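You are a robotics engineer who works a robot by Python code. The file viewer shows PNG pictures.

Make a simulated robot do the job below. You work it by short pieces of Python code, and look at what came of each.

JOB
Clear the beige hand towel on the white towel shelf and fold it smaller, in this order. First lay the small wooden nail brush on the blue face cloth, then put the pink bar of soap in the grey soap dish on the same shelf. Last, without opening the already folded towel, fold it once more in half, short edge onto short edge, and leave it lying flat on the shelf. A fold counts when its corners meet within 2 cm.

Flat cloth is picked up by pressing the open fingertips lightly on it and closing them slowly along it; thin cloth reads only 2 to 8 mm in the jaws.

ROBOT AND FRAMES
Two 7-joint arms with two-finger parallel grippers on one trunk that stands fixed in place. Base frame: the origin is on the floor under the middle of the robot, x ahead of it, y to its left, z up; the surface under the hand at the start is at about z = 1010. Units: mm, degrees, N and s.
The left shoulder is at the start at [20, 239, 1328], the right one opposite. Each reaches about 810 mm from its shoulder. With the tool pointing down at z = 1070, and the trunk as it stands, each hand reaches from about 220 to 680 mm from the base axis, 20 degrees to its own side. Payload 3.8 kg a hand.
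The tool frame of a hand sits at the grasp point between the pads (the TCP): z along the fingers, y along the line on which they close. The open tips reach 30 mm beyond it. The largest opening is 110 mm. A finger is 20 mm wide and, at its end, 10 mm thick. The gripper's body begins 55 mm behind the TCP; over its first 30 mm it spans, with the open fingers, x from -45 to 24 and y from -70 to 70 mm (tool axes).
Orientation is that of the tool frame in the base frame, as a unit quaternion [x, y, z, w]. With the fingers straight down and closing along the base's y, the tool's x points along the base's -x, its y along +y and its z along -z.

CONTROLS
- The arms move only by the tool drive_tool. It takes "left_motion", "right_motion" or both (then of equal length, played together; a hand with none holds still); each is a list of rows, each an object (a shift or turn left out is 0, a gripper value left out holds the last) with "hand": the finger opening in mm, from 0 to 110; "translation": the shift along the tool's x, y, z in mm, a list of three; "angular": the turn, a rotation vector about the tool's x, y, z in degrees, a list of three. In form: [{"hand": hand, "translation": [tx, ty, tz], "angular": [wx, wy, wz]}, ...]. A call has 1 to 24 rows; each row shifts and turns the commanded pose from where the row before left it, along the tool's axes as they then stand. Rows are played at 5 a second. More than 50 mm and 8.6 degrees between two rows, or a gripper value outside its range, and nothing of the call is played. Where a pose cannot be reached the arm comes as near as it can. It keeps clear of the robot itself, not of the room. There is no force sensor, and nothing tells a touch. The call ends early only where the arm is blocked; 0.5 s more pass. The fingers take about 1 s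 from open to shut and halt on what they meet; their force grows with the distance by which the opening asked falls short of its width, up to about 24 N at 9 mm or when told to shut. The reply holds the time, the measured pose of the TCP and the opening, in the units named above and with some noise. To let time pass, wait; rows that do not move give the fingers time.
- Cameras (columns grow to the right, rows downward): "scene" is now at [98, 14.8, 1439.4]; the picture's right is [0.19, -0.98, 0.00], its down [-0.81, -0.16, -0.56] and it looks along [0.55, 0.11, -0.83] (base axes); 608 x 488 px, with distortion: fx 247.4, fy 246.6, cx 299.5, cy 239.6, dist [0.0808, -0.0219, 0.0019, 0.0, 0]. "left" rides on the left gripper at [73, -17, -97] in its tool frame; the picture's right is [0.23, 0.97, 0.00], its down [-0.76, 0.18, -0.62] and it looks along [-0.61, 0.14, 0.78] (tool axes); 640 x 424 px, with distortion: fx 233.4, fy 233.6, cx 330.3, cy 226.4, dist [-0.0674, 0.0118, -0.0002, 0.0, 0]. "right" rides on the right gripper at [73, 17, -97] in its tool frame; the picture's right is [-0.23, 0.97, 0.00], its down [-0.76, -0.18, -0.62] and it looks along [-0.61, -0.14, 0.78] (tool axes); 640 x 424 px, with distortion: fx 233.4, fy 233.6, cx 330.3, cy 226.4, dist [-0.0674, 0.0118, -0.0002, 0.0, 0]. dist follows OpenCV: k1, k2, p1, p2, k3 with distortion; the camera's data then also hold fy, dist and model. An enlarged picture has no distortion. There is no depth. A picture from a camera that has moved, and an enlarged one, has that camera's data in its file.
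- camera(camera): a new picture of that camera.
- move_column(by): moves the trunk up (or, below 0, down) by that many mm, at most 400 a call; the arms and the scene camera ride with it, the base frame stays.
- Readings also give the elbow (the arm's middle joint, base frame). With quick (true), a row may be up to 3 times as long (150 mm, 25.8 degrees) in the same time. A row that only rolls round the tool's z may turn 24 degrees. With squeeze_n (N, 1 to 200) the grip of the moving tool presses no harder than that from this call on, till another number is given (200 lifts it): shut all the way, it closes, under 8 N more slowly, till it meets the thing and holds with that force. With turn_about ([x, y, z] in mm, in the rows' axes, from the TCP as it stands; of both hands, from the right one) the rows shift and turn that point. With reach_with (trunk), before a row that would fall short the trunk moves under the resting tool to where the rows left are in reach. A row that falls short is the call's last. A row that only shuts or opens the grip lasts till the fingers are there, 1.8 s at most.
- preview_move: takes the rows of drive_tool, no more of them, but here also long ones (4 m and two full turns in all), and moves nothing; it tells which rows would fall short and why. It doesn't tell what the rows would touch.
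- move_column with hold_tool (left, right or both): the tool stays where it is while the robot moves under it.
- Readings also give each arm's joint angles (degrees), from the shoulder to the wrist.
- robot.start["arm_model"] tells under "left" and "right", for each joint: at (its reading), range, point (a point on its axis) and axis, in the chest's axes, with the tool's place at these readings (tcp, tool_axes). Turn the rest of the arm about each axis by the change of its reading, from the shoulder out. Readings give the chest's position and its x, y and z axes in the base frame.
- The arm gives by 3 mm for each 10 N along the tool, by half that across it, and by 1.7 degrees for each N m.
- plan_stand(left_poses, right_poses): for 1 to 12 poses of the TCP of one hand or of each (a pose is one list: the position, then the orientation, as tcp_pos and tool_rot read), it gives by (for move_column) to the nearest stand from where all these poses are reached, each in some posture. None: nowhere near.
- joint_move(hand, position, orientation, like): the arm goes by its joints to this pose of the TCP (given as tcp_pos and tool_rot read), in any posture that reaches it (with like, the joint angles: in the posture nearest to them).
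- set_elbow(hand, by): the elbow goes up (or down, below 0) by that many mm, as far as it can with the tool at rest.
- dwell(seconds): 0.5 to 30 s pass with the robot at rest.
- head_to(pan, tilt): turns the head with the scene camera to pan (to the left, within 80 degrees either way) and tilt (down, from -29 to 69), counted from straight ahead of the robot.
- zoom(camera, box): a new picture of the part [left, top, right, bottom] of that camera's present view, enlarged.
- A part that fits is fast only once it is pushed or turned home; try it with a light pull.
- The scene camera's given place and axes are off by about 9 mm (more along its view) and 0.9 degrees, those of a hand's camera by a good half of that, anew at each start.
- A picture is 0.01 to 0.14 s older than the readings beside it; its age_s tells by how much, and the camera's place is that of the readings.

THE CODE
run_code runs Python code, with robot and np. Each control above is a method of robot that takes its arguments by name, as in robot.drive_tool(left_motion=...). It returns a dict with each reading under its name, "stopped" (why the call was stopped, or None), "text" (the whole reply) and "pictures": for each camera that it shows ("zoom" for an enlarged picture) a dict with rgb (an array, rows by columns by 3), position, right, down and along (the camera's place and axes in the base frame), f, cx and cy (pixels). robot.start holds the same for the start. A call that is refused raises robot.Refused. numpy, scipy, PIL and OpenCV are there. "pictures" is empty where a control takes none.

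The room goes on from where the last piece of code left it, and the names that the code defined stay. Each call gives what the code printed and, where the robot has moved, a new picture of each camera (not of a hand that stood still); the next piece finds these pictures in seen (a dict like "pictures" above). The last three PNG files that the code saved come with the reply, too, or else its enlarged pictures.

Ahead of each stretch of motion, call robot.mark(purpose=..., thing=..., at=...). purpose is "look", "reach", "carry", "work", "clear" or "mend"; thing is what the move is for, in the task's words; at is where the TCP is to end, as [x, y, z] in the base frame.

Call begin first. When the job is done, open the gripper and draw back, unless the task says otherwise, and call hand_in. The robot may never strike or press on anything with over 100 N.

Request:
begin()

```text
The code runs in /workdir/runs/start0.
time_s: 0.0
left_tcp_pos: [404.1, 390.5, 1224.6]
left_tool_rot: [-0.001, 1.0, 0.0, 0.001]
left_grip_width: 110.2
left_joint angles: [-29.5, 122.4, 26.0, 105.9, 115.3, -75.9, 28.2]
left_elbow: [133.7, 504.7, 1475.9]
right_tcp_pos: [356.8, 9.7, 1282.3]
right_tool_rot: [0.0, 1.0, 0.0, -0.001]
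right_grip_width: 110.2
right_joint angles: [105.8, 13.3, -82.1, 100.7, -72.6, 98.2, -90.2]
right_elbow: [327.9, -286.7, 1416.9]
trunk travel left (down, up): [-425.0, 145.0]
chest position: [0.8, -0.8, 1328.0]
chest axes: [[1.0, 0.0, 0.0], [0.0, 1.0, 0.0], [0.0, 0.0, 1.0]]
head pan, tilt: [10.9, 55.8]
at 0 s; pictures: scene, right, left
```

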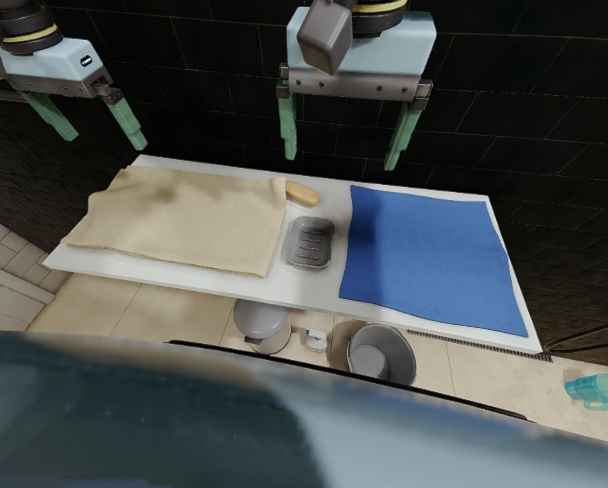

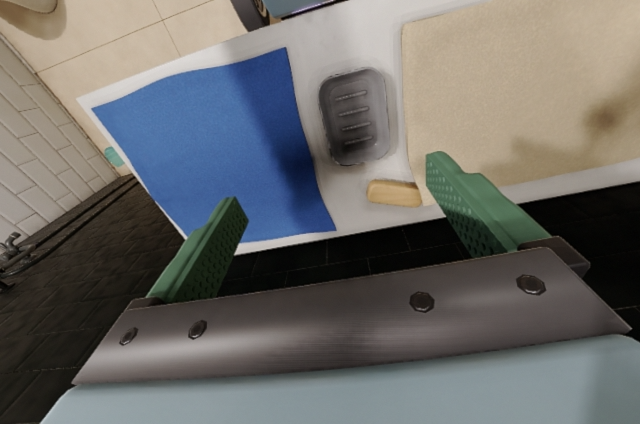

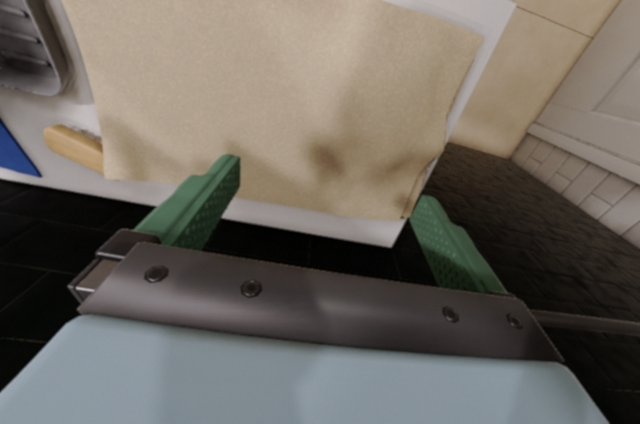

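```python
print(robot.start.keys())
for k,v in robot.start.items():
    if k not in ('pictures','text'): print(k, v)
for k,v in robot.start['pictures'].items():
    print(k, {a:b for a,b in v.items() if a!='rgb'})
z1=robot.zoom(camera='scene', box=[30,130,230,290])
z2=robot.zoom(camera='scene', box=[220,150,370,290])
z3=robot.zoom(camera='left', box=[260,0,540,260])
```

```text
dict_keys(['stopped', 'text', 'time_s', 'left_tcp_pos', 'left_tool_rot', 'left_grip_width', 'left_joint angles', 'left_elbow', 'right_tcp_pos', 'right_tool_rot', 'right_grip_width', 'right_joint angles', 'right_elbow', 'trunk travel left (down, up)', 'chest position', 'chest axes', 'head pan, tilt', 'pictures', 'arm_model'])
stopped None
time_s 0.0
left_tcp_pos [404.1, 390.5, 1224.6]
left_tool_rot [-0.001, 1.0, 0.0, 0.001]
left_grip_width 110.2
left_joint angles [-29.5, 122.4, 26.0, 105.9, 115.3, -75.9, 28.2]
left_elbow [133.7, 504.7, 1475.9]
right_tcp_pos [356.8, 9.7, 1282.3]
right_tool_rot [0.0, 1.0, 0.0, -0.001]
right_grip_width 110.2
right_joint angles [105.8, 13.3, -82.1, 100.7, -72.6, 98.2, -90.2]
right_elbow [327.9, -286.7, 1416.9]
trunk travel left (down, up) [-425.0, 145.0]
chest position [0.8, -0.8, 1328.0]
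chest axes [[1.0, 0.0, 0.0], [0.0, 1.0, 0.0], [0.0, 0.0, 1.0]]
head pan, tilt [10.9, 55.8]
arm_model {'left': {'at': [-29.51, 122.38, 26.0, 105.94, 115.32, -75.86, 28.23], 'range': [[-66.0, 170.0], [-23.0, 147.0], [-147.0, 147.0], [2.0, 144.0], [-164.0, 164.0], [-115.0, 115.0], [-172.0, 172.0]], 'point': [[20.0, 169.8, 0.0], [20.0, 238.8, 0.0], [45.5, 320.5, 45.1], [133.6, 504.1, 146.7], [230.3, 482.6, 135.8], [403.4, 390.0, 86.4], [403.4, 390.0, 31.4]], 'axis': [[0.0, -1.0, 0.0], [0.8703, 0.0, -0.4925], [-0.2638, -0.8445, -0.4661], [0.0076, 0.4814, -0.8765], [-0.855, 0.4577, 0.244], [-0.4721, -0.8816, -0.0004], [-0.0005, -0.0002, 1.0]], 'slides': [False, False, False, False, False, False, False], 'tcp': [403.5, 390.1, -103.6], 'tool_axes': [[-1.0, -0.0011, -0.0005], [-0.0011, 1.0, 0.0002], [0.0005, 0.0002, -1.0]]}, 'right': {'at': [105.76, 13.25, -82.05, 100.71, -72.6, 98.18, -90.22], 'range': [[-66.0, 170.0], [-23.0, 147.0], [-147.0, 147.0], [2.0, 144.0], [-164.0, 164.0], [-115.0, 115.0], [-172.0, 172.0]], 'point': [[20.0, -169.8, 0.0], [20.0, -238.8, 0.0], [110.6, -261.0, 25.6], [327.4, -284.2, 91.0], [356.0, -191.3, 113.3], [356.7, 9.0, 142.1], [356.7, 9.0, 87.1]], 'axis': [[0.0, -1.0, 0.0], [0.2716, 0.0, -0.9624], [0.9368, -0.2293, 0.2644], [-0.2995, -0.1346, 0.9446], [0.0038, 0.9898, 0.1423], [-1.0, 0.0038, 0.0001], [-0.0001, 0.0, -1.0]], 'slides': [False, False, False, False, False, False, False], 'tcp': [356.7, 9.0, -47.9], 'tool_axes': [[-1.0, 0.0, 0.0001], [0.0, 1.0, 0.0], [-0.0001, 0.0, -1.0]]}}
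scene {'position': array([  98. ,   14.8, 1439.4]), 'right': array([ 0.1886, -0.982 ,  0.    ]), 'down': array([-0.8121, -0.156 , -0.5623]), 'along': array([ 0.5522,  0.1061, -0.8269]), 'f': 247.4, 'cx': 299.5, 'cy': 239.6, 'fy': 246.6, 'dist': array([ 0.0808, -0.0219,  0.0019,  0.    ,  0.    ]), 'model': 'radial', 'age_s': 0.134}
right {'position': array([ 284.4,   24.4, 1377.7]), 'right': array([ 2.277e-01,  9.737e-01, -4.000e-04]), 'down': array([ 0.7612, -0.1778,  0.6237]), 'along': array([ 0.6072, -0.1423, -0.7817]), 'f': 233.4, 'cx': 330.3, 'cy': 226.4, 'fy': 233.6, 'dist': array([-0.0674,  0.0118, -0.0002,  0.    ,  0.    ]), 'model': 'radial', 'age_s': 0.13}
left {'position': array([ 329.6,  372.4, 1323.1]), 'right': array([-2.295e-01,  9.733e-01,  4.000e-04]), 'down': array([0.7607, 0.1791, 0.6239]), 'along': array([ 0.6071,  0.1434, -0.7815]), 'f': 233.4, 'cx': 330.3, 'cy': 226.4, 'fy': 233.6, 'dist': array([-0.0674,  0.0118, -0.0002,  0.    ,  0.    ]), 'model': 'radial', 'age_s': 0.133}
at 0 s; pictures: 002_zoom.png, 003_zoom.png, 004_zoom.png
```

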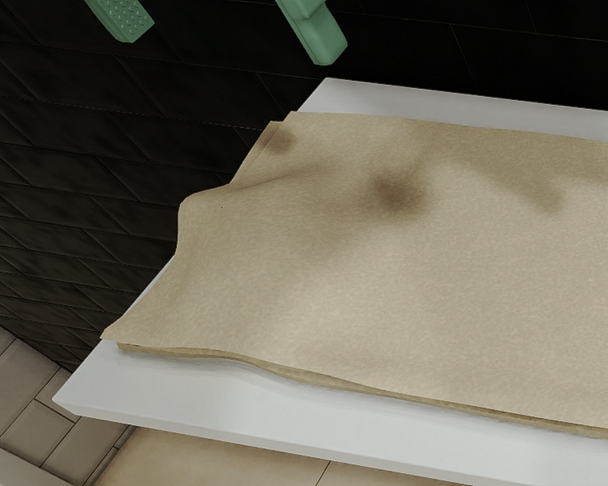

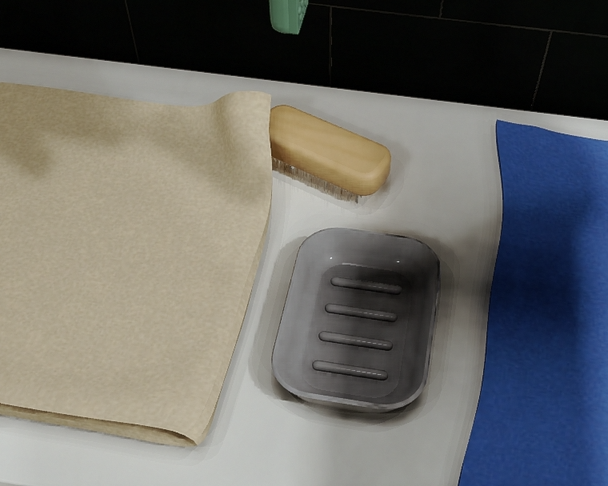

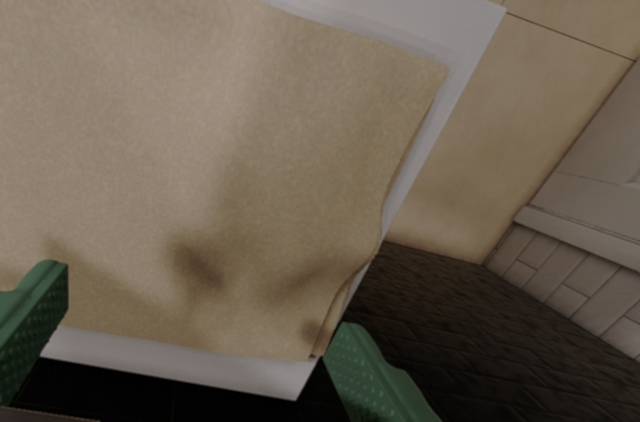

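```python
import cv2
from PIL import Image
from scipy.spatial.transform import Rotation as Rot
np.set_printoptions(precision=1, suppress=True)
def ray(p,u,v):
    K=np.array([[p['f'],0,p['cx']],[0,p.get('fy',p['f']),p['cy']],[0,0,1.]])
    d=p.get('dist',None)
    if d is None: d=np.zeros(5)
    x,y=cv2.undistortPointsIter(np.array([[[u,v]]],float),K,np.array(d,float),None,None,(3,100,1e-9))[0,0]
    r=x*np.array(p['right'])+y*np.array(p['down'])+np.array(p['along'])
    return np.array(p['position'],float), r/np.linalg.norm(r)
def onz(p,u,v,z=1010):
    o,r=ray(p,u,v); return o+r*(z-o[2])/r[2]
def proj(p,X):
    X=np.atleast_2d(np.array(X,float))-p['position']
    c=np.stack([X@p['right'],X@p['down'],X@p['along']],1)
    K=np.array([[p['f'],0,p['cx']],[0,p.get('fy',p['f']),p['cy']],[0,0,1.]])
    d=p.get('dist',None)
    if d is None: d=np.zeros(5)
    return cv2.projectPoints(c,np.zeros(3),np.zeros(3),K,np.array(d,float))[0][:,0]
def tri(*obs):
    A=np.zeros((3,3));b=np.zeros(3);R=[]
    for p,u,v in obs:
        o,r=ray(p,u,v);M=np.eye(3)-np.outer(r,r);A+=M;b+=M@o;R.append((o,M))
    X=np.linalg.solve(A,b)
    return X,[round(float(np.linalg.norm(M@(X-o))),1) for o,M in R]
def ortho(p,x0,x1,y0,y1,z=1010,s=2,grid=50):
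    xs=np.arange(x1,x0,-1/s); ys=np.arange(y1,y0,-1/s)
    X,Y=np.meshgrid(xs,ys,indexing='ij')
    P=np.stack([X.ravel(),Y.ravel(),np.full(X.size,z)],1)
    Q=P-p['position']
    c=np.stack([Q@p['right'],Q@p['down'],Q@p['along']],1)
    x=c[:,0]/c[:,2];y=c[:,1]/c[:,2];r2=x*x+y*y
    d=p.get('dist',None)
    if d is None: d=np.zeros(5)
    k=1+d[0]*r2+d[1]*r2*r2
    xd=x*k+2*d[2]*x*y+d[3]*(r2+2*x*x); yd=y*k+d[2]*(r2+2*y*y)+2*d[3]*x*y
    u=(p['f']*xd+p['cx']); v=(p.get('fy',p['f'])*yd+p['cy'])
    u[(c[:,2]<=0)|(r2>4.5)]=-10
    im=cv2.remap(np.ascontiguousarray(p['rgb']),u.reshape(X.shape).astype('f4'),v.reshape(X.shape).astype('f4'),cv2.INTER_CUBIC)
    if grid:
        for gx in np.arange(np.ceil(x0/grid)*grid,x1,grid):
            r=int((x1-gx)*s); im[r,::3]=(255,0,0); cv2.putText(im,str(int(gx)),(2,r-2),0,0.4,(255,0,0),1)
        for gy in np.arange(np.ceil(y0/grid)*grid,y1,grid):
            r=int((y1-gy)*s); im[::3,r]=(255,0,0); cv2.putText(im,str(int(gy)),(r+2,12),0,0.4,(255,0,0),1)
    return im
S=robot.start['pictures']
ims=[ortho(S[k],200,600,-380,640,s=1.3) for k in ('scene','right','left')]
Image.fromarray(np.vstack(ims)).save('o.png')
z4=robot.zoom(camera='scene', box=[50,160,150,260])
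Image.fromarray(z4['pictures']['zoom']['rgb']).save('a.png')
z5=robot.zoom(camera='left', box=[380,80,500,230])
Image.fromarray(z5['pictures']['zoom']['rgb']).save('b.png')
```

```text
Traceback (most recent call last):
  File "code2", line 49, in <module>
    ims=[ortho(S[k],200,600,-380,640,s=1.3) for k in ('scene','right','left')]
         ~~~~~^^^^^^^^^^^^^^^^^^^^^^^^^^^^^
  File "code2", line 44, in ortho
    r=int((x1-gx)*s); im[r,::3]=(255,0,0); cv2.putText(im,str(int(gx)),(2,r-2),0,0.4,(255,0,0),1)
                      ~~^^^^^^^
IndexError: index 520 is out of bounds for axis 0 with size 520
at 0 s; pictures: none, as the robot has not moved
```

```python
ims=[ortho(S[k],201,601,-381,641,s=1.3) for k in ('scene','right','left')]
Image.fromarray(np.vstack(ims)).save('o.png')
z4=robot.zoom(camera='scene', box=[50,160,150,260])
Image.fromarray(z4['pictures']['zoom']['rgb']).save('a.png')
z5=robot.zoom(camera='left', box=[380,80,500,230])
Image.fromarray(z5['pictures']['zoom']['rgb']).save('b.png')
```

```text
at 0 s; pictures: o.png, a.png, b.png
```

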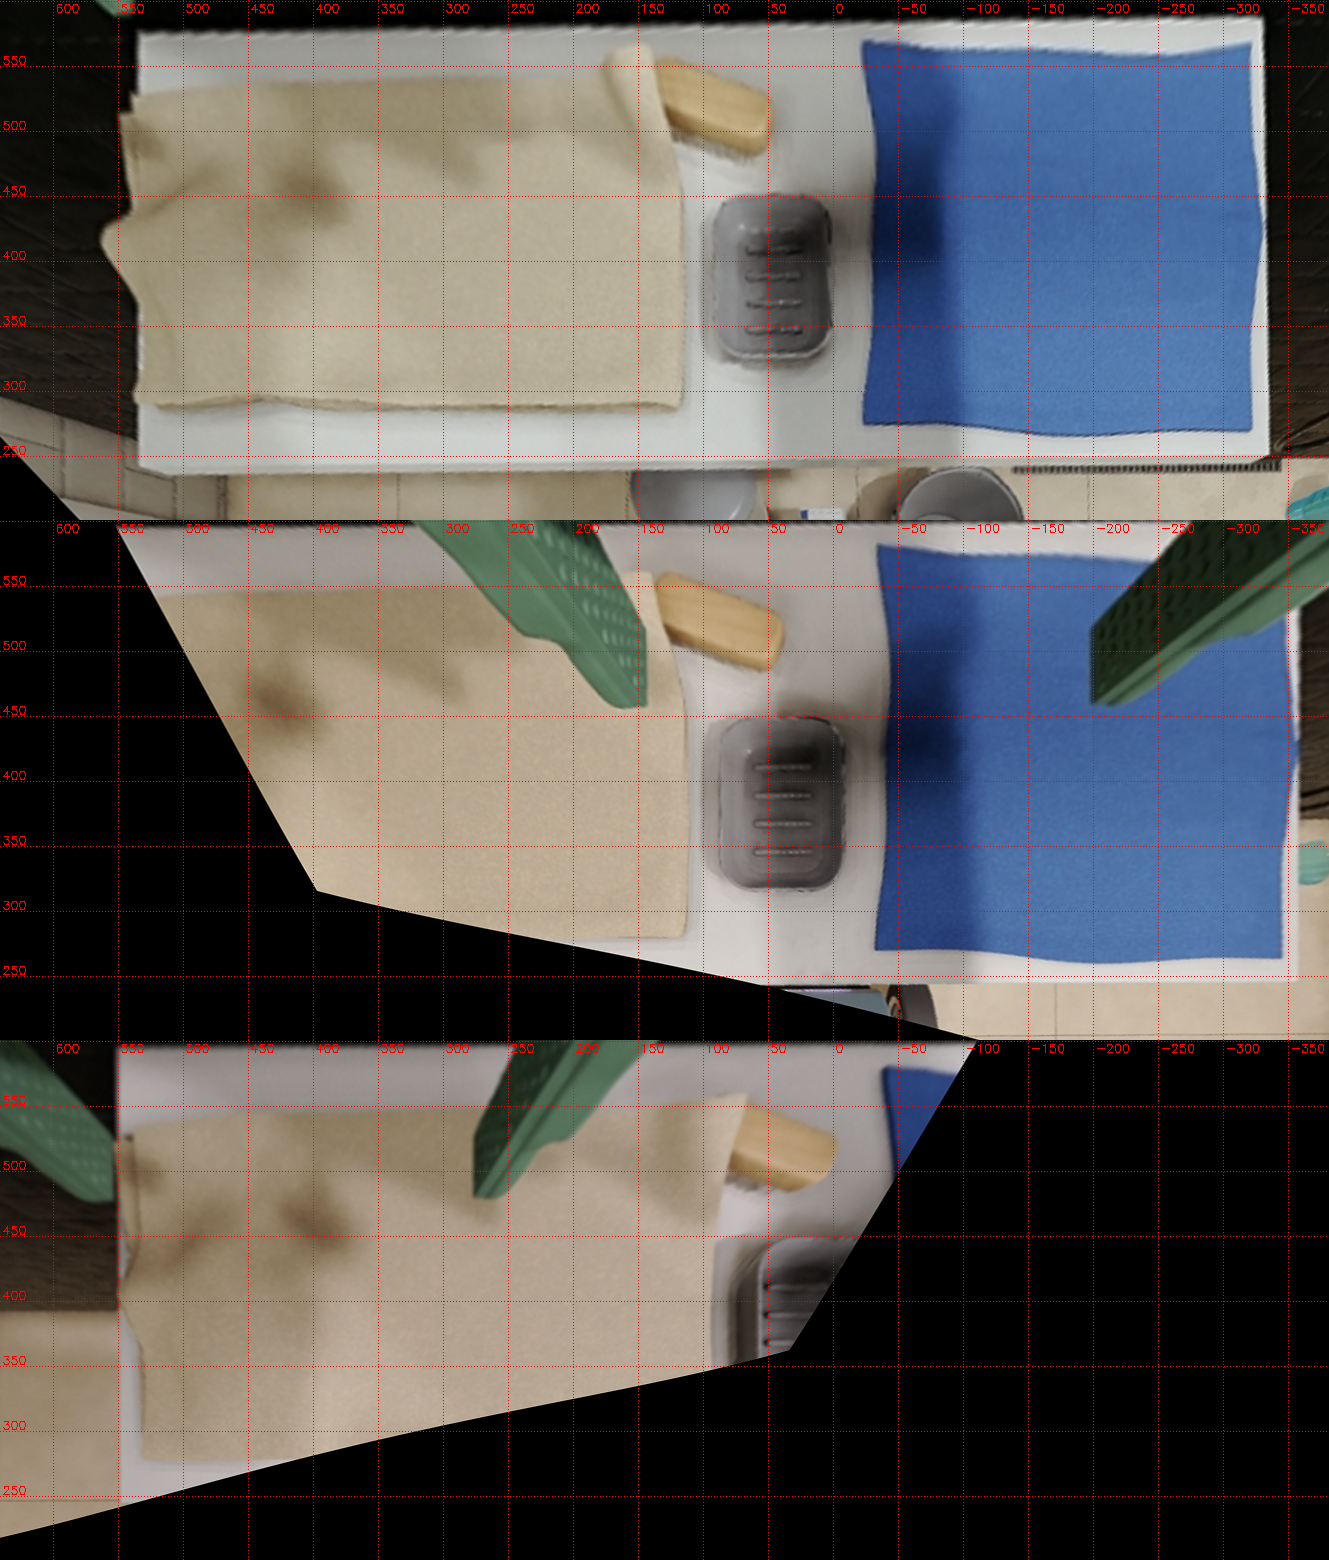

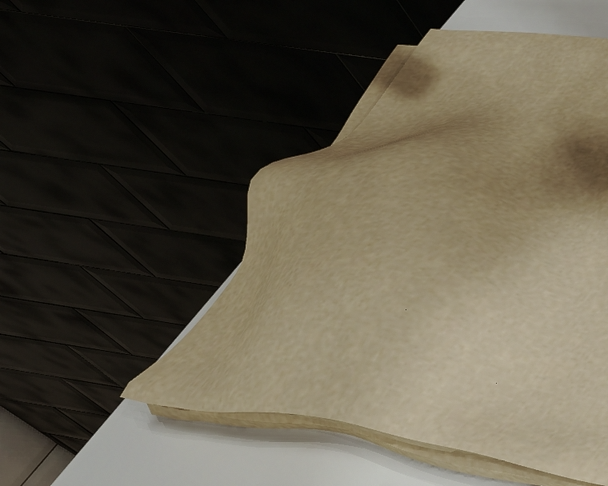

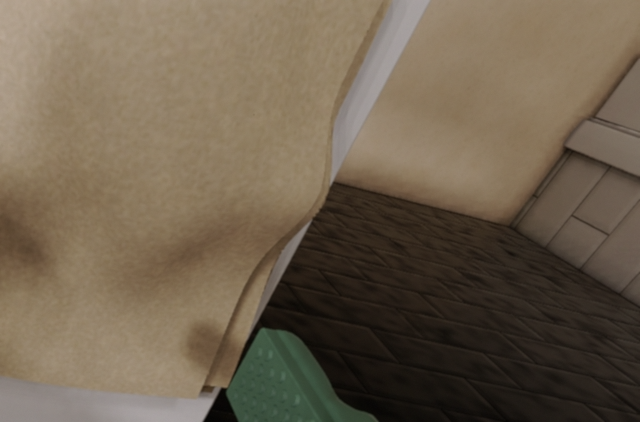

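```python
Z={}
def zm(cam,box,name=None):
    r=robot.zoom(camera=cam,box=box)['pictures']['zoom']
    if name: Z[name]=r
    return r
a=zm('scene',[100,220,200,300],'s_near')
b=zm('scene',[200,220,300,300],'s_near2')
c=zm('scene',[250,155,350,235],'s_brush')
d=zm('right',[345,140,451,210+20],'r_brush')
e=zm('left',[30,100,136,200],'l_brush')
f=zm('right',[380,0,486,70],'r_corner')
for k,v in Z.items(): print(k,v['rgb'].shape,{a:b for a,b in v.items() if a!='rgb'})
Image.fromarray(np.hstack([a['rgb'],b['rgb']])).save('a.png')
Image.fromarray(c['rgb']).save('b.png')
Image.fromarray(np.hstack([d['rgb'],e['rgb'],f['rgb']])).save('c.png')
```

```text
s_near (486, 608, 3) {'position': array([  98. ,   14.8, 1439.4]), 'right': array([ 0.2, -1. ,  0. ]), 'down': array([-0.8, -0.2, -0.6]), 'along': array([ 0.6,  0.1, -0.8]), 'f': 1522.7, 'cx': 1195.1, 'cy': 120.1, 'age_s': 0.134}
s_near2 (486, 608, 3) {'position': array([  98. ,   14.8, 1439.4]), 'right': array([ 0.2, -1. ,  0. ]), 'down': array([-0.8, -0.2, -0.6]), 'along': array([ 0.6,  0.1, -0.8]), 'f': 1506.4, 'cx': 601.8, 'cy': 119.7, 'age_s': 0.134}
s_brush (486, 608, 3) {'position': array([  98. ,   14.8, 1439.4]), 'right': array([ 0.2, -1. ,  0. ]), 'down': array([-0.8, -0.2, -0.6]), 'along': array([ 0.6,  0.1, -0.8]), 'f': 1509.3, 'cx': 300.8, 'cy': 514.3, 'age_s': 0.134}
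r_brush (422, 640, 3) {'position': array([ 284.4,   24.4, 1377.7]), 'right': array([ 0.2,  1. , -0. ]), 'down': array([ 0.8, -0.2,  0.6]), 'along': array([ 0.6, -0.1, -0.8]), 'f': 1067.9, 'cx': 2.5, 'cy': 405.3, 'age_s': 0.13}
l_brush (422, 640, 3) {'position': array([ 329.6,  372.4, 1323.1]), 'right': array([-0.2,  1. ,  0. ]), 'down': array([0.8, 0.2, 0.6]), 'along': array([ 0.6,  0.1, -0.8]), 'f': 883.6, 'cx': 1331.7, 'cy': 526.9, 'age_s': 0.133}
r_corner (422, 640, 3) {'position': array([ 284.4,   24.4, 1377.7]), 'right': array([ 0.2,  1. , -0. ]), 'down': array([ 0.8, -0.2,  0.6]), 'along': array([ 0.6, -0.1, -0.8]), 'f': 1175.4, 'cx': -234.6, 'cy': 1235.1, 'age_s': 0.13}
at 0 s; pictures: a.png, b.png, c.png
```

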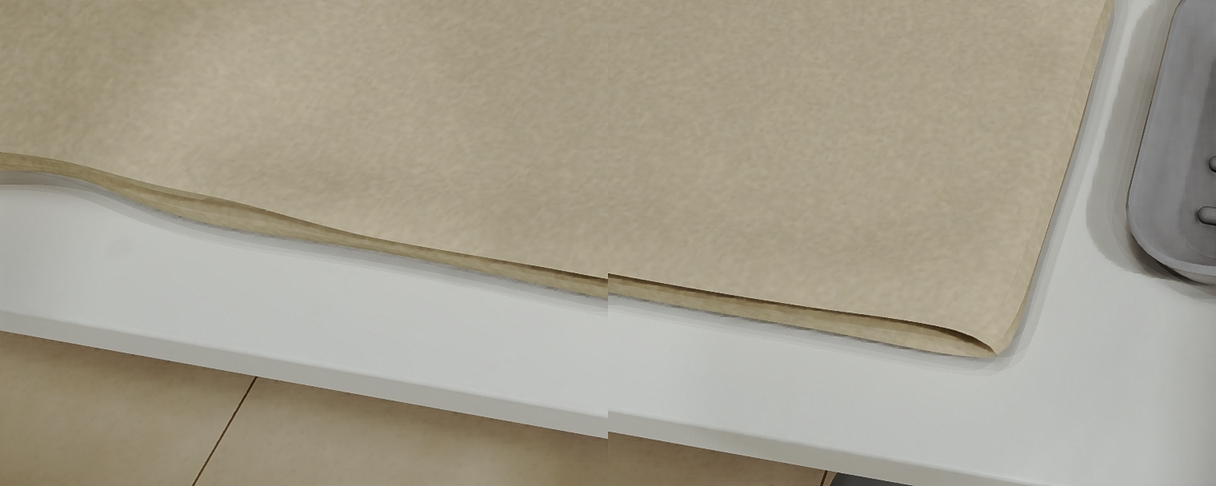

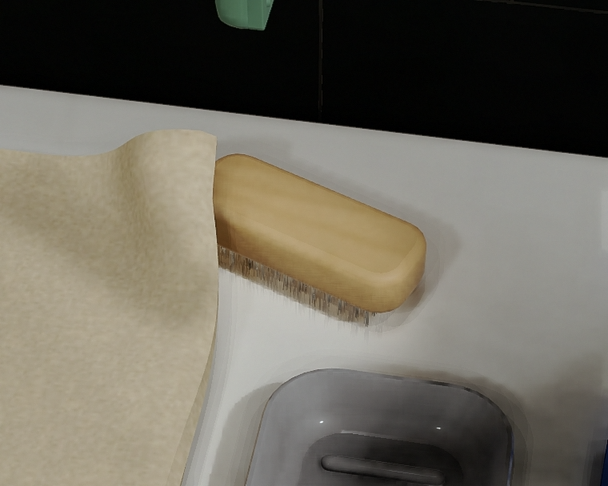

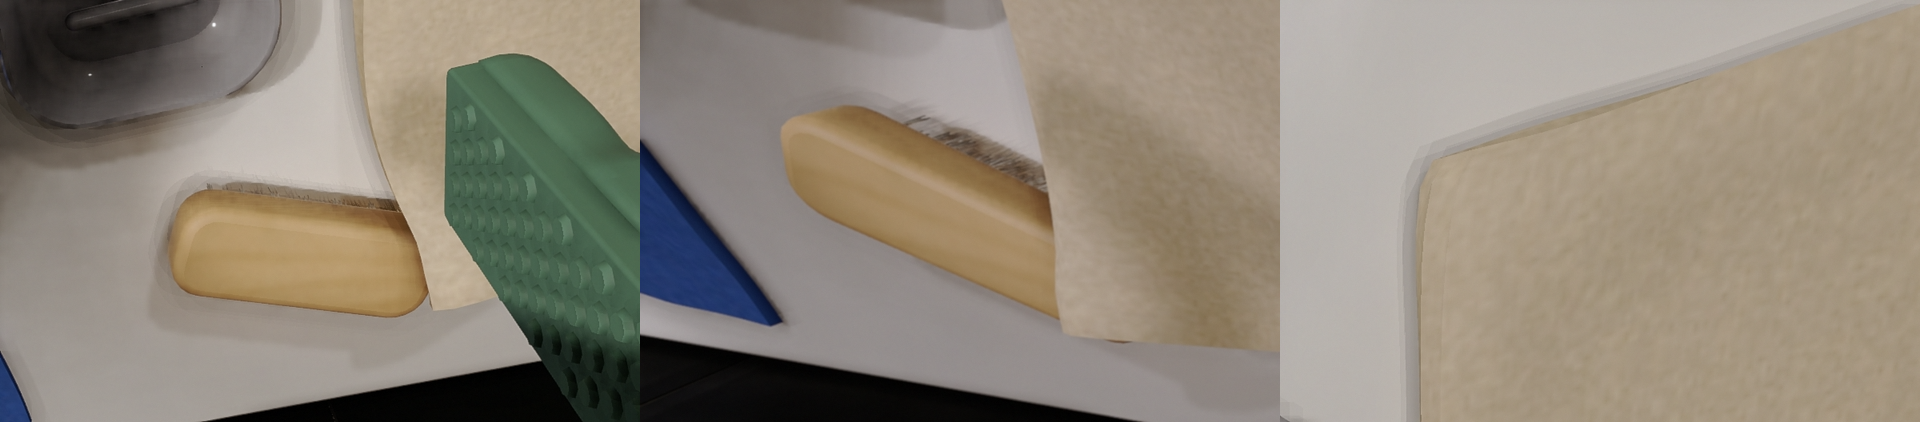

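```python
def crop(cam,X,half=12):
    p=S[cam]; u,v=proj(p,X)[0]
    h,w=p['rgb'].shape[:2]
    bw=50; bh=bw*h/w
    l=min(max(u-bw/2,0),w-bw); t=min(max(v-bh/2,0),h-bh)
    return zm(cam,[int(l),int(t),int(l)+bw,int(t+bh)])
pts={'b_fl':([575,-30,1010],['scene','right','left']),'b_nl':([272,-28,1010],['scene','right']),'b_nr':([268,-335,1010],['scene','right']),
 'sh_nr':([248,-345,1010],['scene','right']),'sh_fl':([588,543,1010],['scene','left']),'sh_nl':([246,543,1010],['scene','left']),'t_nl':([283,533,1010],['scene','left'])}
tiles=[];C={}
for n,(X,cs) in pts.items():
    for c in cs:
        z=crop(c,X); C[n,c]=z
        im=np.zeros((490,640,3),'u1'); r=z['rgb']; im[:r.shape[0],:r.shape[1]]=r[:490,:640]
        im=cv2.resize(im,(320,245),interpolation=cv2.INTER_AREA)
        cv2.putText(im,f'{n} {c}',(3,14),0,0.5,(255,0,0),1); tiles.append(im)
while len(tiles)%4: tiles.append(np.zeros_like(tiles[0]))
Image.fromarray(np.vstack([np.hstack(tiles[i:i+4]) for i in range(0,len(tiles),4)])).save('a.png')
```

```text
at 0 s; pictures: a.png
```

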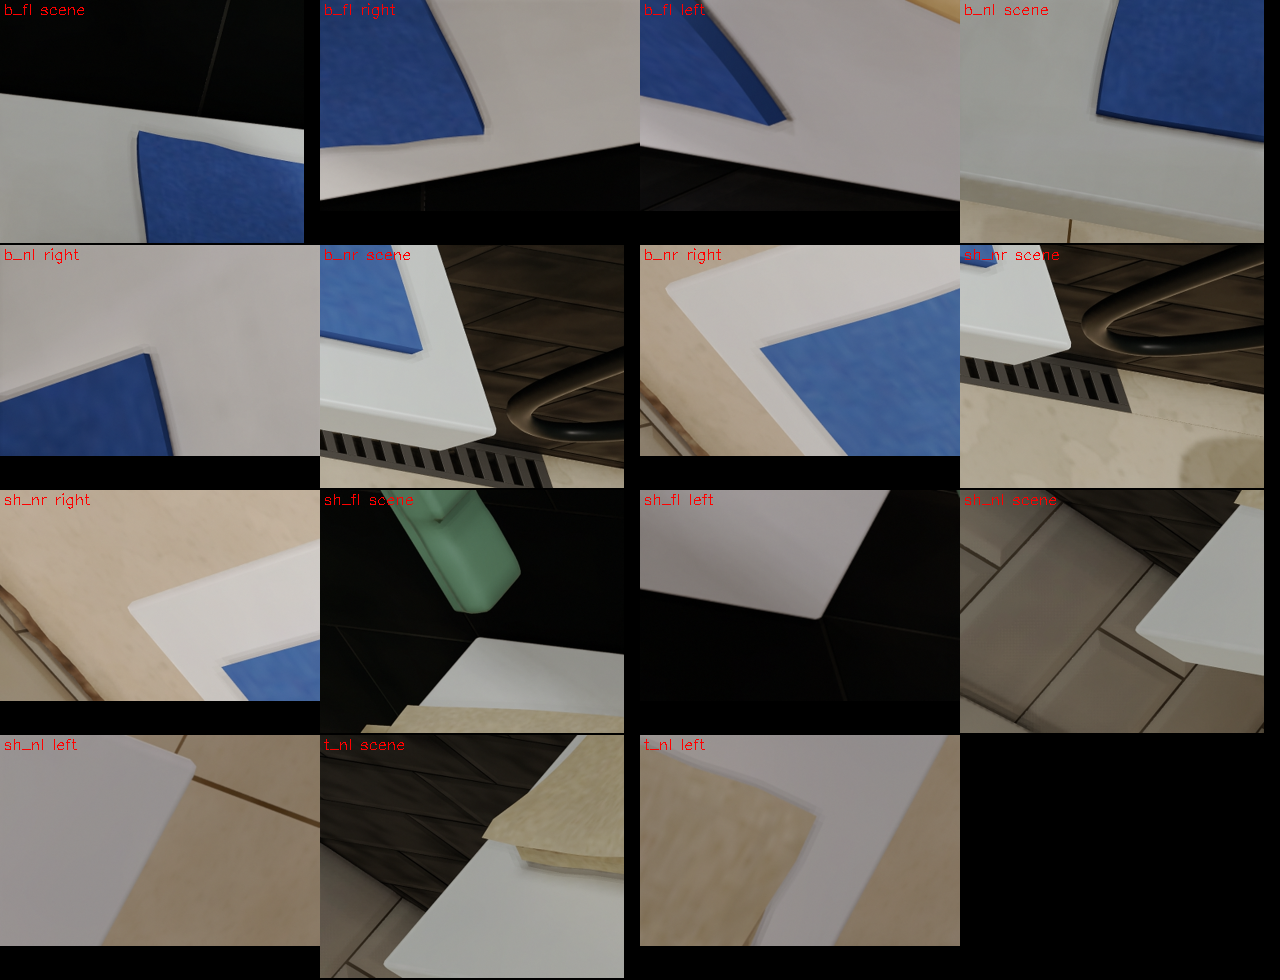

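```python
px={('b_fl','scene'):(139,131),('b_fl','right'):(484-320,134),('b_fl','left'):(769-640,125),
('b_nl','scene'):(1098-960,113),('b_nl','right'):(145,353-245),('b_nr','scene'):(423-320,349-245),('b_nr','right'):(760-640,349-245),
('sh_nr','scene'):(1072-960,345-245),('sh_nr','right'):(127,607-490),('sh_fl','scene'):(478-320,637-490),('sh_fl','left'):(821-640,620-490),
('sh_nl','scene'):(1134-960,630-490),('sh_nl','left'):(197,763-735),('t_nl','scene'):(482-320,837-735),('t_nl','left'):(816-640,816-735)}
OBS={}
for n,(X,cs) in pts.items():
    o=[(C[n,c],px[n,c][0]*2+.5,px[n,c][1]*2+.5) for c in cs]
    OBS[n]=dict(zip(cs,o))
    print(n,tri(*o))
print('b_fl rl',tri(OBS['b_fl']['right'],OBS['b_fl']['left']))
# fingertips predicted in scene
def tool(r,h): return np.array(r[h+'_tcp_pos'],float),Rot.from_quat(r[h+'_tool_rot'])
tiles=[];FT={}
for h in ('left','right'):
    p,R=tool(robot.start,h)
    for s in (-1,1):
        X=p+R.apply([0,s*60,30]); z=crop('scene',X); FT[h,s]=z
        im=z['rgb'].copy()
        for dx in (-10,10):
            for dy in (55,65):
                u,v=proj(z,p+R.apply([dx,s*dy,30]))[0]; cv2.circle(im,(int(u),int(v)),3,(255,0,0),-1)
        tiles.append(im[:480])
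Image.fromarray(np.vstack([np.hstack(tiles[:2]),np.hstack(tiles[2:])])).save('a.png')
tiles=[]
for h in ('left','right'):
    p,R=tool(robot.start,h)
    for s in (-1,1):
        X=p+R.apply([0,s*60,30]); u,v=proj(S[h],X)[0]; z=zm(h,[int(u-50),int(v-33),int(u+50),int(v+33)]); FT[h,s,'h']=z
        im=z['rgb'].copy()
        for dx in (-10,10):
            for dy in (55,65):
                u,v=proj(z,p+R.apply([dx,s*dy,30]))[0]; cv2.circle(im,(int(u),int(v)),3,(255,0,0),-1)
        tiles.append(im[:420])
Image.fromarray(np.vstack([np.hstack(tiles[:2]),np.hstack(tiles[2:])])).save('b.png')
```

```text
b_fl (array([ 573.1,  -27.3, 1017.1]), [8.9, 5.8, 3.3])
b_nl (array([ 270.3,  -26.2, 1020.7]), [3.9, 3.9])
b_nr (array([ 263.8, -310.1, 1036.1]), [6.6, 6.6])
sh_nr (array([ 247.8, -325.7, 1031.5]), [6.2, 6.2])
sh_fl (array([613.7, 569.2, 980.6]), [5.5, 5.5])
sh_nl (array([245. , 552.9, 997.2]), [3.7, 3.7])
t_nl (array([ 283.3,  524. , 1022.6]), [3.2, 3.2])
b_fl rl (array([ 577.2,  -31.3, 1018. ]), [0.7, 0.7])
at 0 s; pictures: a.png, b.png
```

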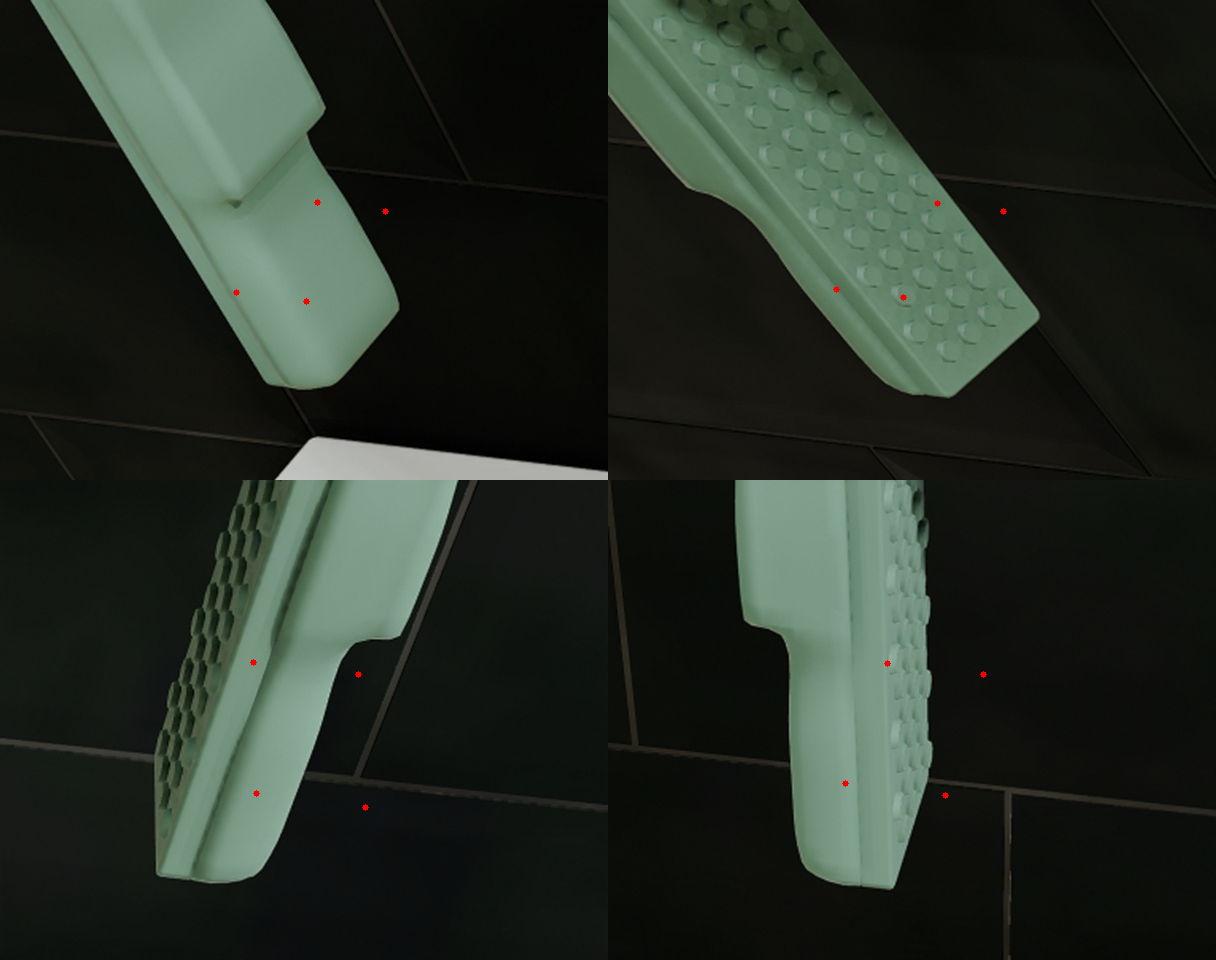

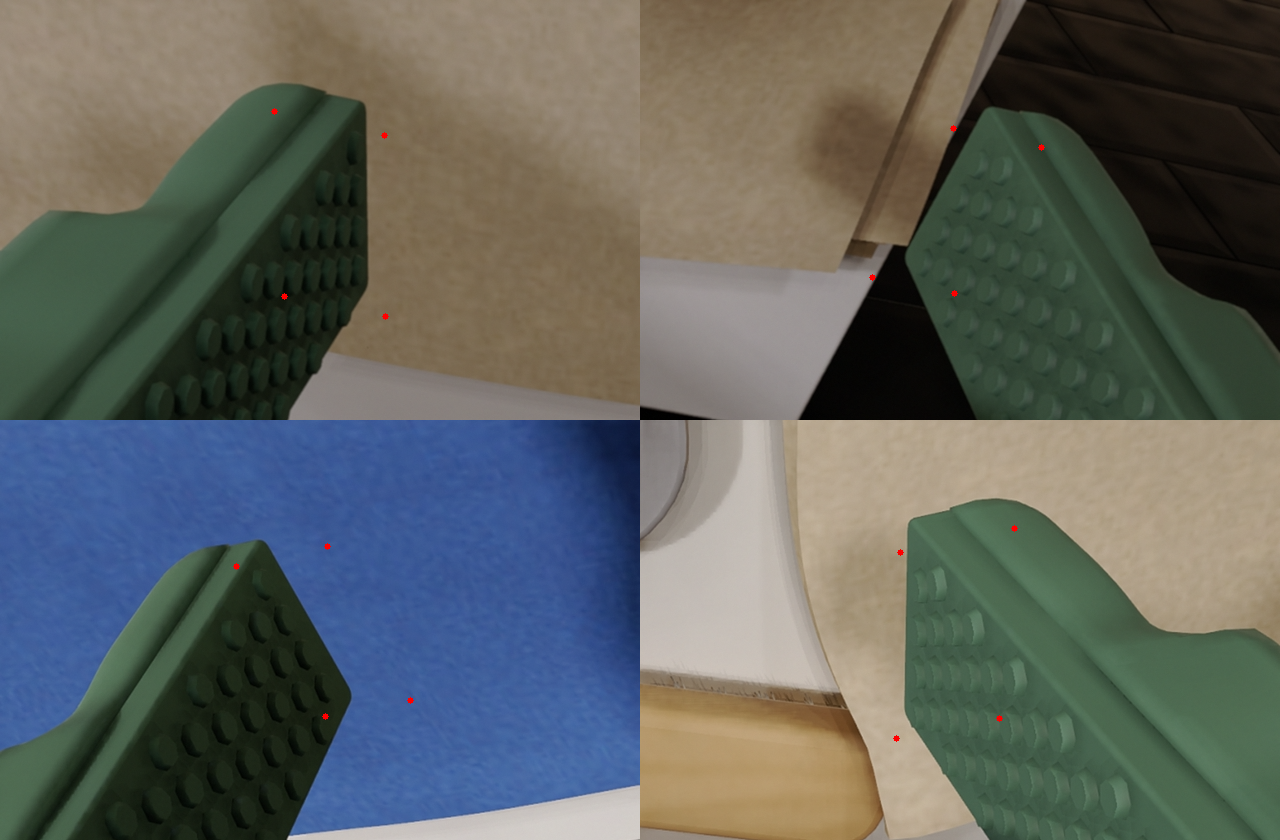

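```python
from scipy.optimize import least_squares
CORR={k:np.zeros(6) for k in ('scene','left','right')}
def fix(p,cam,c=None):
    c=CORR[cam] if c is None else c
    A=np.stack([p['right'],p['down'],p['along']],1)
    U,_,Vt=np.linalg.svd(A);A=U@Vt
    B=A@Rot.from_rotvec(np.radians(c[3:])).as_matrix()
    q=dict(p);q['position']=np.array(p['position'])+A@c[:3];q['right'],q['down'],q['along']=B.T
    return q
FOBS=[] # (cam,pic,u,v,toolpos,toolrot,sx,sy,halfwidth)
def addf(cam,pic,u,v,r,h,sx,sy):
    p,R=tool(r,h);FOBS.append((cam,pic,u,v,p,R,sx,sy,r[h+'_grip_width']/2))
s0=robot.start
addf('scene',FT['left',-1],268,385,s0,'left',1,-1)
addf('scene',FT['left',1],342,398,s0,'left',1,1);addf('scene',FT['left',1],433,316,s0,'left',-1,1)
addf('scene',FT['right',-1],157,396,s0,'right',1,-1);addf('scene',FT['right',-1],155,282,s0,'right',-1,-1)
addf('scene',FT['right',1],285,409,s0,'right',1,1);addf('scene',FT['right',1],321,298,s0,'right',-1,1)
addf('left',FT['left',-1,'h'],366,101,s0,'left',1,-1);addf('left',FT['left',-1,'h'],368,283,s0,'left',-1,-1)
addf('left',FT['left',1,'h'],346,106,s0,'left',1,1);addf('left',FT['left',1,'h'],265,258,s0,'left',-1,1)
addf('right',FT['right',-1,'h'],263,119,s0,'right',1,-1);addf('right',FT['right',-1,'h'],352,276,s0,'right',-1,-1)
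addf('right',FT['right',1,'h'],268,99,s0,'right',1,1);addf('right',FT['right',1,'h'],265,292,s0,'right',-1,1)
POBS={n:[(c,)+o for c,o in d.items()] for n,d in OBS.items()}
PZ={'b_fl':4,'b_nl':4,'b_nr':4,'sh_nr':-1,'sh_fl':-1,'sh_nl':-1}
def raydist(q,u,v,X):
    o,r=ray(q,u,v); d=X-o; L=np.linalg.norm(d); e=d/L-r
    return np.array([e@q['right'],e@q['down'],e@q['along']]),L
def ba(verbose=True):
    names=list(POBS); cams=['scene','left','right']
    x0=np.concatenate([np.concatenate([CORR[c] for c in cams]),[10,1.5,30,1010]]+[tri(*[(fix(o[1],o[0]),o[2],o[3]) for o in POBS[n]])[0] for n in names])
    def res(x):
        cc={c:x[6*i:6*i+6] for i,c in enumerate(cams)};fw,fy,fz,zs=x[18:22];r=[]
        for c in cams:
            k=1 if c=='scene' else .55
            r+=list(cc[c][:3]/(np.array([5,5,8])*k))+list(cc[c][3:]/(.6*k))
        r+=[(fw-10)/.7,(fy-1.5)/1,(fz-30)/.7,(zs-1010)/6]
        for cam,pic,u,v,p,R,sx,sy,hw in FOBS:
            e,L=raydist(fix(pic,cam,cc[cam]),u,v,p+R.apply([sx*fw,sy*(hw+fy),fz])); r+=list(e*L/(.7 if cam=='scene' else .4))
        for i,n in enumerate(names):
            X=x[22+3*i:25+3*i]
            for cam,pic,u,v in POBS[n]:
                e,L=raydist(fix(pic,cam,cc[cam]),u,v,X); r+=list(e*L/(.4+L*.0012))
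            if n in PZ: r.append((X[2]-zs-PZ[n])/1.)
        return np.array(r)
    s=least_squares(res,x0,loss='soft_l1',f_scale=2)
    for i,c in enumerate(cams): CORR[c]=s.x[6*i:6*i+6]
    cov=np.linalg.inv(s.jac.T@s.jac)
    PT={n:s.x[22+3*i:25+3*i] for i,n in enumerate(names)}
    if verbose:
        print('cost',s.cost,len(s.fun),'max',np.abs(s.fun).max());print({c:np.round(CORR[c],2).tolist() for c in cams});print('finger,shelf',s.x[18:22],np.sqrt(np.diag(cov))[18:22]);print(PT)
    return PT
PT=ba()
SF={k:fix(S[k],k) for k in S}
ims=[ortho(SF[k],201,621,-381,641,s=1.25) for k in ('scene','right','left')]
Image.fromarray(np.vstack(ims)).save('o.png')
```

```text
cost 8.483026860502203 118 max 1.714112736872667
{'scene': [3.38, -1.63, -13.51, 0.58, 0.17, 0.38], 'left': [-1.02, 2.02, 5.16, 0.02, 0.03, 0.0], 'right': [3.3, 0.55, 7.54, 0.0, -0.14, 0.12]}
finger,shelf [   9.6    0.6   30.  1010.4] [0.2 0.3 0.7 2. ]
{'b_fl': array([ 581.5,  -30.4, 1014.6]), 'b_nl': array([ 276.3,  -28.4, 1014.4]), 'b_nr': array([ 269.7, -333.4, 1014.5]), 'sh_nr': array([ 252.5, -349.9, 1009.5]), 'sh_fl': array([ 598.4,  550.8, 1009.2]), 'sh_nl': array([ 250.7,  548. , 1009.3]), 't_nl': array([ 288.2,  518.7, 1035.7])}
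at 0 s; pictures: o.png
```

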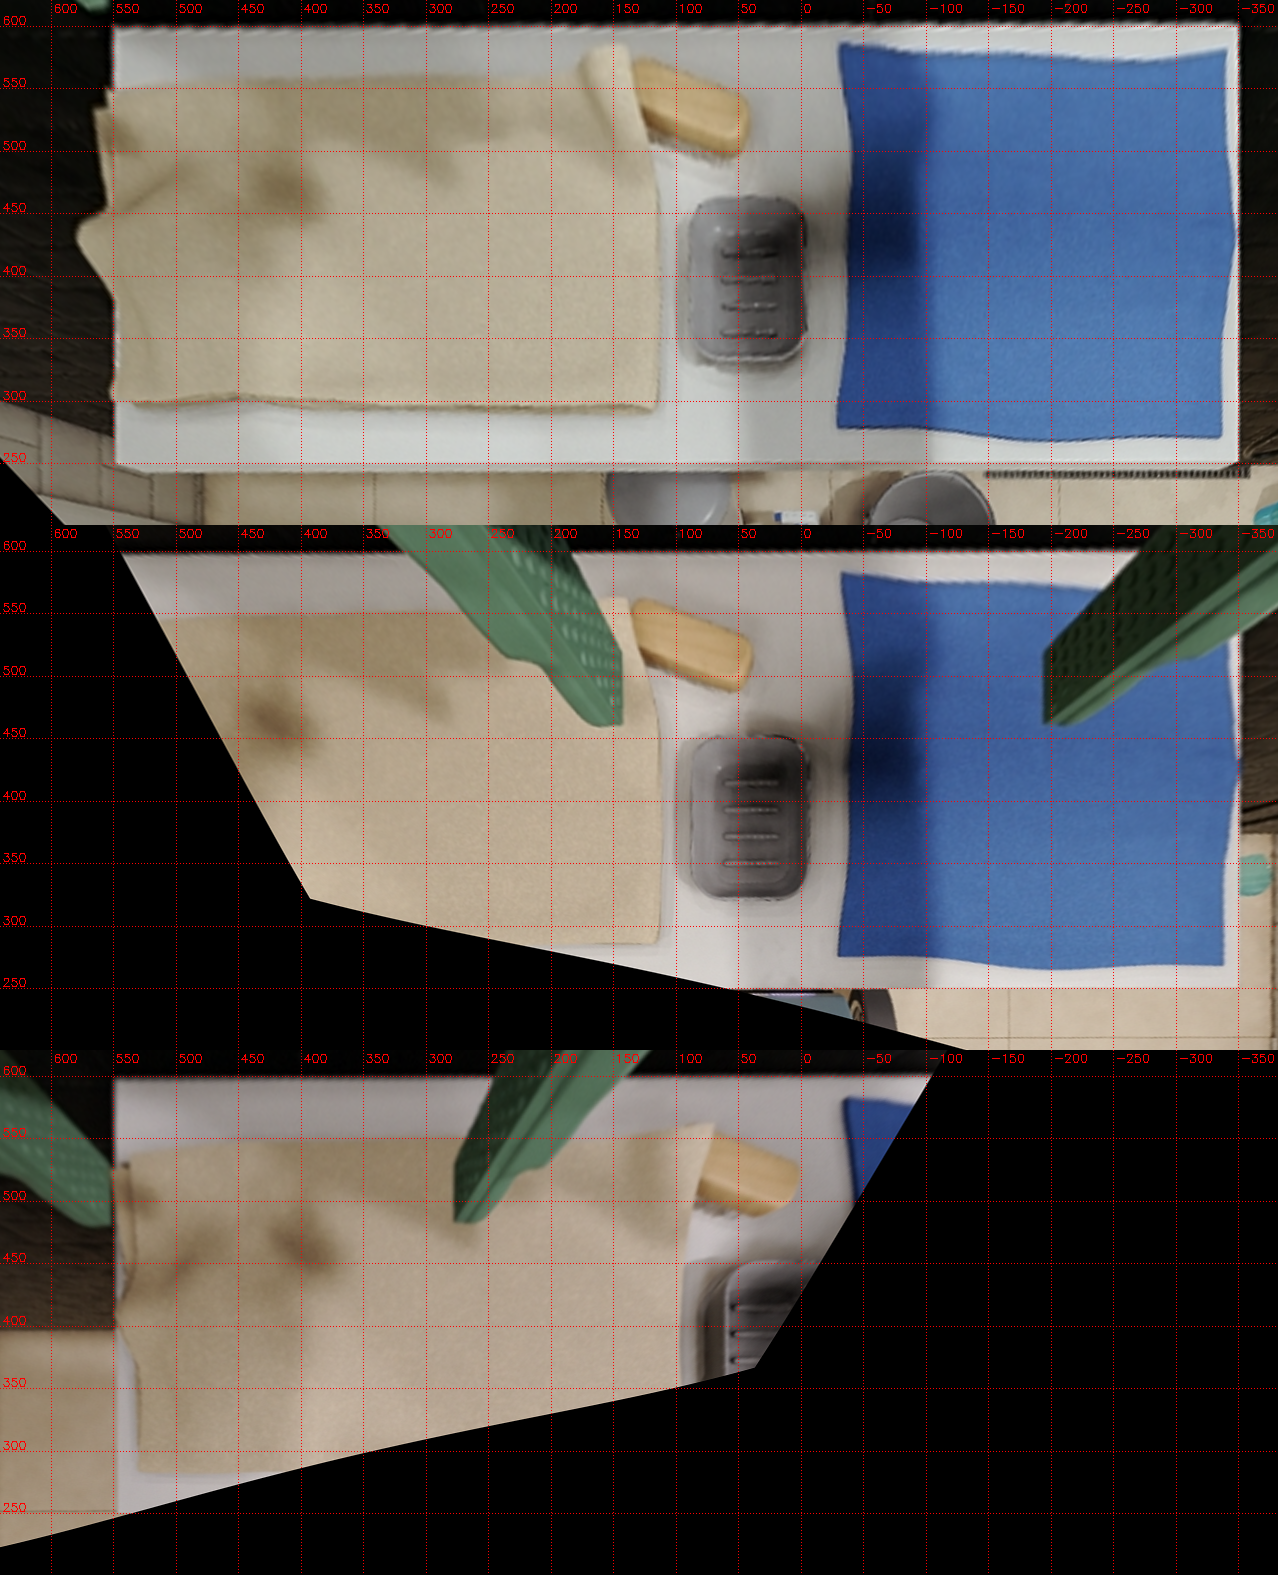

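```python
from scipy import ndimage as ndi
def mosaic(cam,P,corners,bw=90):
    # zoom tiles that cover the given 3-D points
    uv=proj(P,corners); h,w=P['rgb'].shape[:2]; bh=int(bw*h/w)
    l,t=np.maximum(uv.min(0)-4,0); r,b=np.minimum(uv.max(0)+4,[w,h])
    T=[]
    for y in np.linspace(t,max(t,b-bh),max(1,int(np.ceil((b-t-bh)/(bh*.85)))+1)):
        for x in np.linspace(l,max(l,r-bw),max(1,int(np.ceil((r-l-bw)/(bw*.85)))+1)):
            x=min(int(x),w-bw);y=min(int(y),h-bh)
            T.append(zm(cam,[x,y,x+bw,y+bh]))
    return T
def merge(T,cam,f=1200,raw=False):
    # merge zoom tiles into one undistorted pinhole picture
    lo=np.min([[-t['cx']/t['f'],-t['cy']/t['f']] for t in T],0); hi=np.max([[(t['rgb'].shape[1]-t['cx'])/t['f'],(t['rgb'].shape[0]-t['cy'])/t['f']] for t in T],0)
    W,H=((hi-lo)*f).astype(int); cx,cy=-lo*f
    acc=np.zeros((H,W,3),'f4');ws=np.zeros((H,W),'f4')
    for t in T:
        s=f/t['f'];M=np.array([[s,0,cx-s*t['cx']],[0,s,cy-s*t['cy']]])
        h,w=t['rgb'].shape[:2]
        wt=np.minimum.outer(np.minimum(np.arange(h),np.arange(h)[::-1]),np.minimum(np.arange(w),np.arange(w)[::-1])).astype('f4')
        w2=cv2.warpAffine(wt,M,(W,H)); acc+=cv2.warpAffine(t['rgb'].astype('f4'),M,(W,H),flags=cv2.INTER_CUBIC)*w2[...,None]; ws+=w2
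    q={k:T[0][k] for k in ('position','right','down','along')};q.update(rgb=np.clip(acc/np.maximum(ws,1e-6)[...,None],0,255).astype('u1'),f=f,cx=cx,cy=cy)
    return q if raw else fix(q,cam)
cs=[[x,y,z] for x in (270,420,570) for y in (230,400,555) for z in (1010,1060)]
Ms=merge(mosaic('scene',SF['scene'],cs),'scene'); Ml=merge(mosaic('left',SF['left'],cs,120),'left',f=800)
print(Ms['rgb'].shape,Ml['rgb'].shape)
def sweep(P1,P2,x0,x1,y0,y1,zs,s=1.0,sig=7,hp=(0.8,3.5)):
    out=[]
    for z in zs:
        g=[]
        for P in (P1,P2):
            a=ortho(P,x0,x1,y0,y1,z=z,s=s*2,grid=0).astype('f4').mean(2); a=cv2.resize(a,None,fx=.5,fy=.5,interpolation=cv2.INTER_AREA)
            a=np.log(a+5); a=ndi.gaussian_filter(a,hp[0]*s)-ndi.gaussian_filter(a,hp[1]*s); a=np.clip(a,-.03,.03); g.append(a)
        G=lambda a:ndi.gaussian_filter(a,sig*s)
        out.append(G(g[0]*g[1])/np.sqrt(G(g[0]**2)*G(g[1]**2)+1e-12))
    return np.array(out)
zs=np.arange(1005,1075,1.)
V=sweep(Ms,Ml,270,570,230,560,zs)
V=ndi.gaussian_filter(V,(0.7,3,3))
H=zs[V.argmax(0)]; Q=V.max(0)
col=cv2.applyColorMap(np.clip((H-1010)*255/60,0,255).astype('u1'),cv2.COLORMAP_TURBO)[...,::-1].copy(); col[Q<.25]=0
col=cv2.resize(col,None,fx=3,fy=3,interpolation=cv2.INTER_NEAREST)
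for x in range(290,570,25):
    for y in range(250,560,25):
        i,j=570-x,560-y
        if Q[i,j]>.25: cv2.putText(col,str(int(H[i,j]-1010)),(j*3-8,i*3+4),0,.45,(255,255,255),1)
for x in range(290,570,25): cv2.putText(col,str(x),(0,(570-x)*3+4),0,.4,(255,0,255),1)
for y in range(250,560,25): cv2.putText(col,str(y),((560-y)*3-10,12),0,.4,(255,0,255),1)
Image.fromarray(col).save('a.png');Image.fromarray(Ms['rgb']).save('b.png');Image.fromarray(Ml['rgb']).save('c.png')
```

```text
(688, 1085, 3) (983, 1553, 3)
at 0 s; pictures: a.png, b.png, c.png
```

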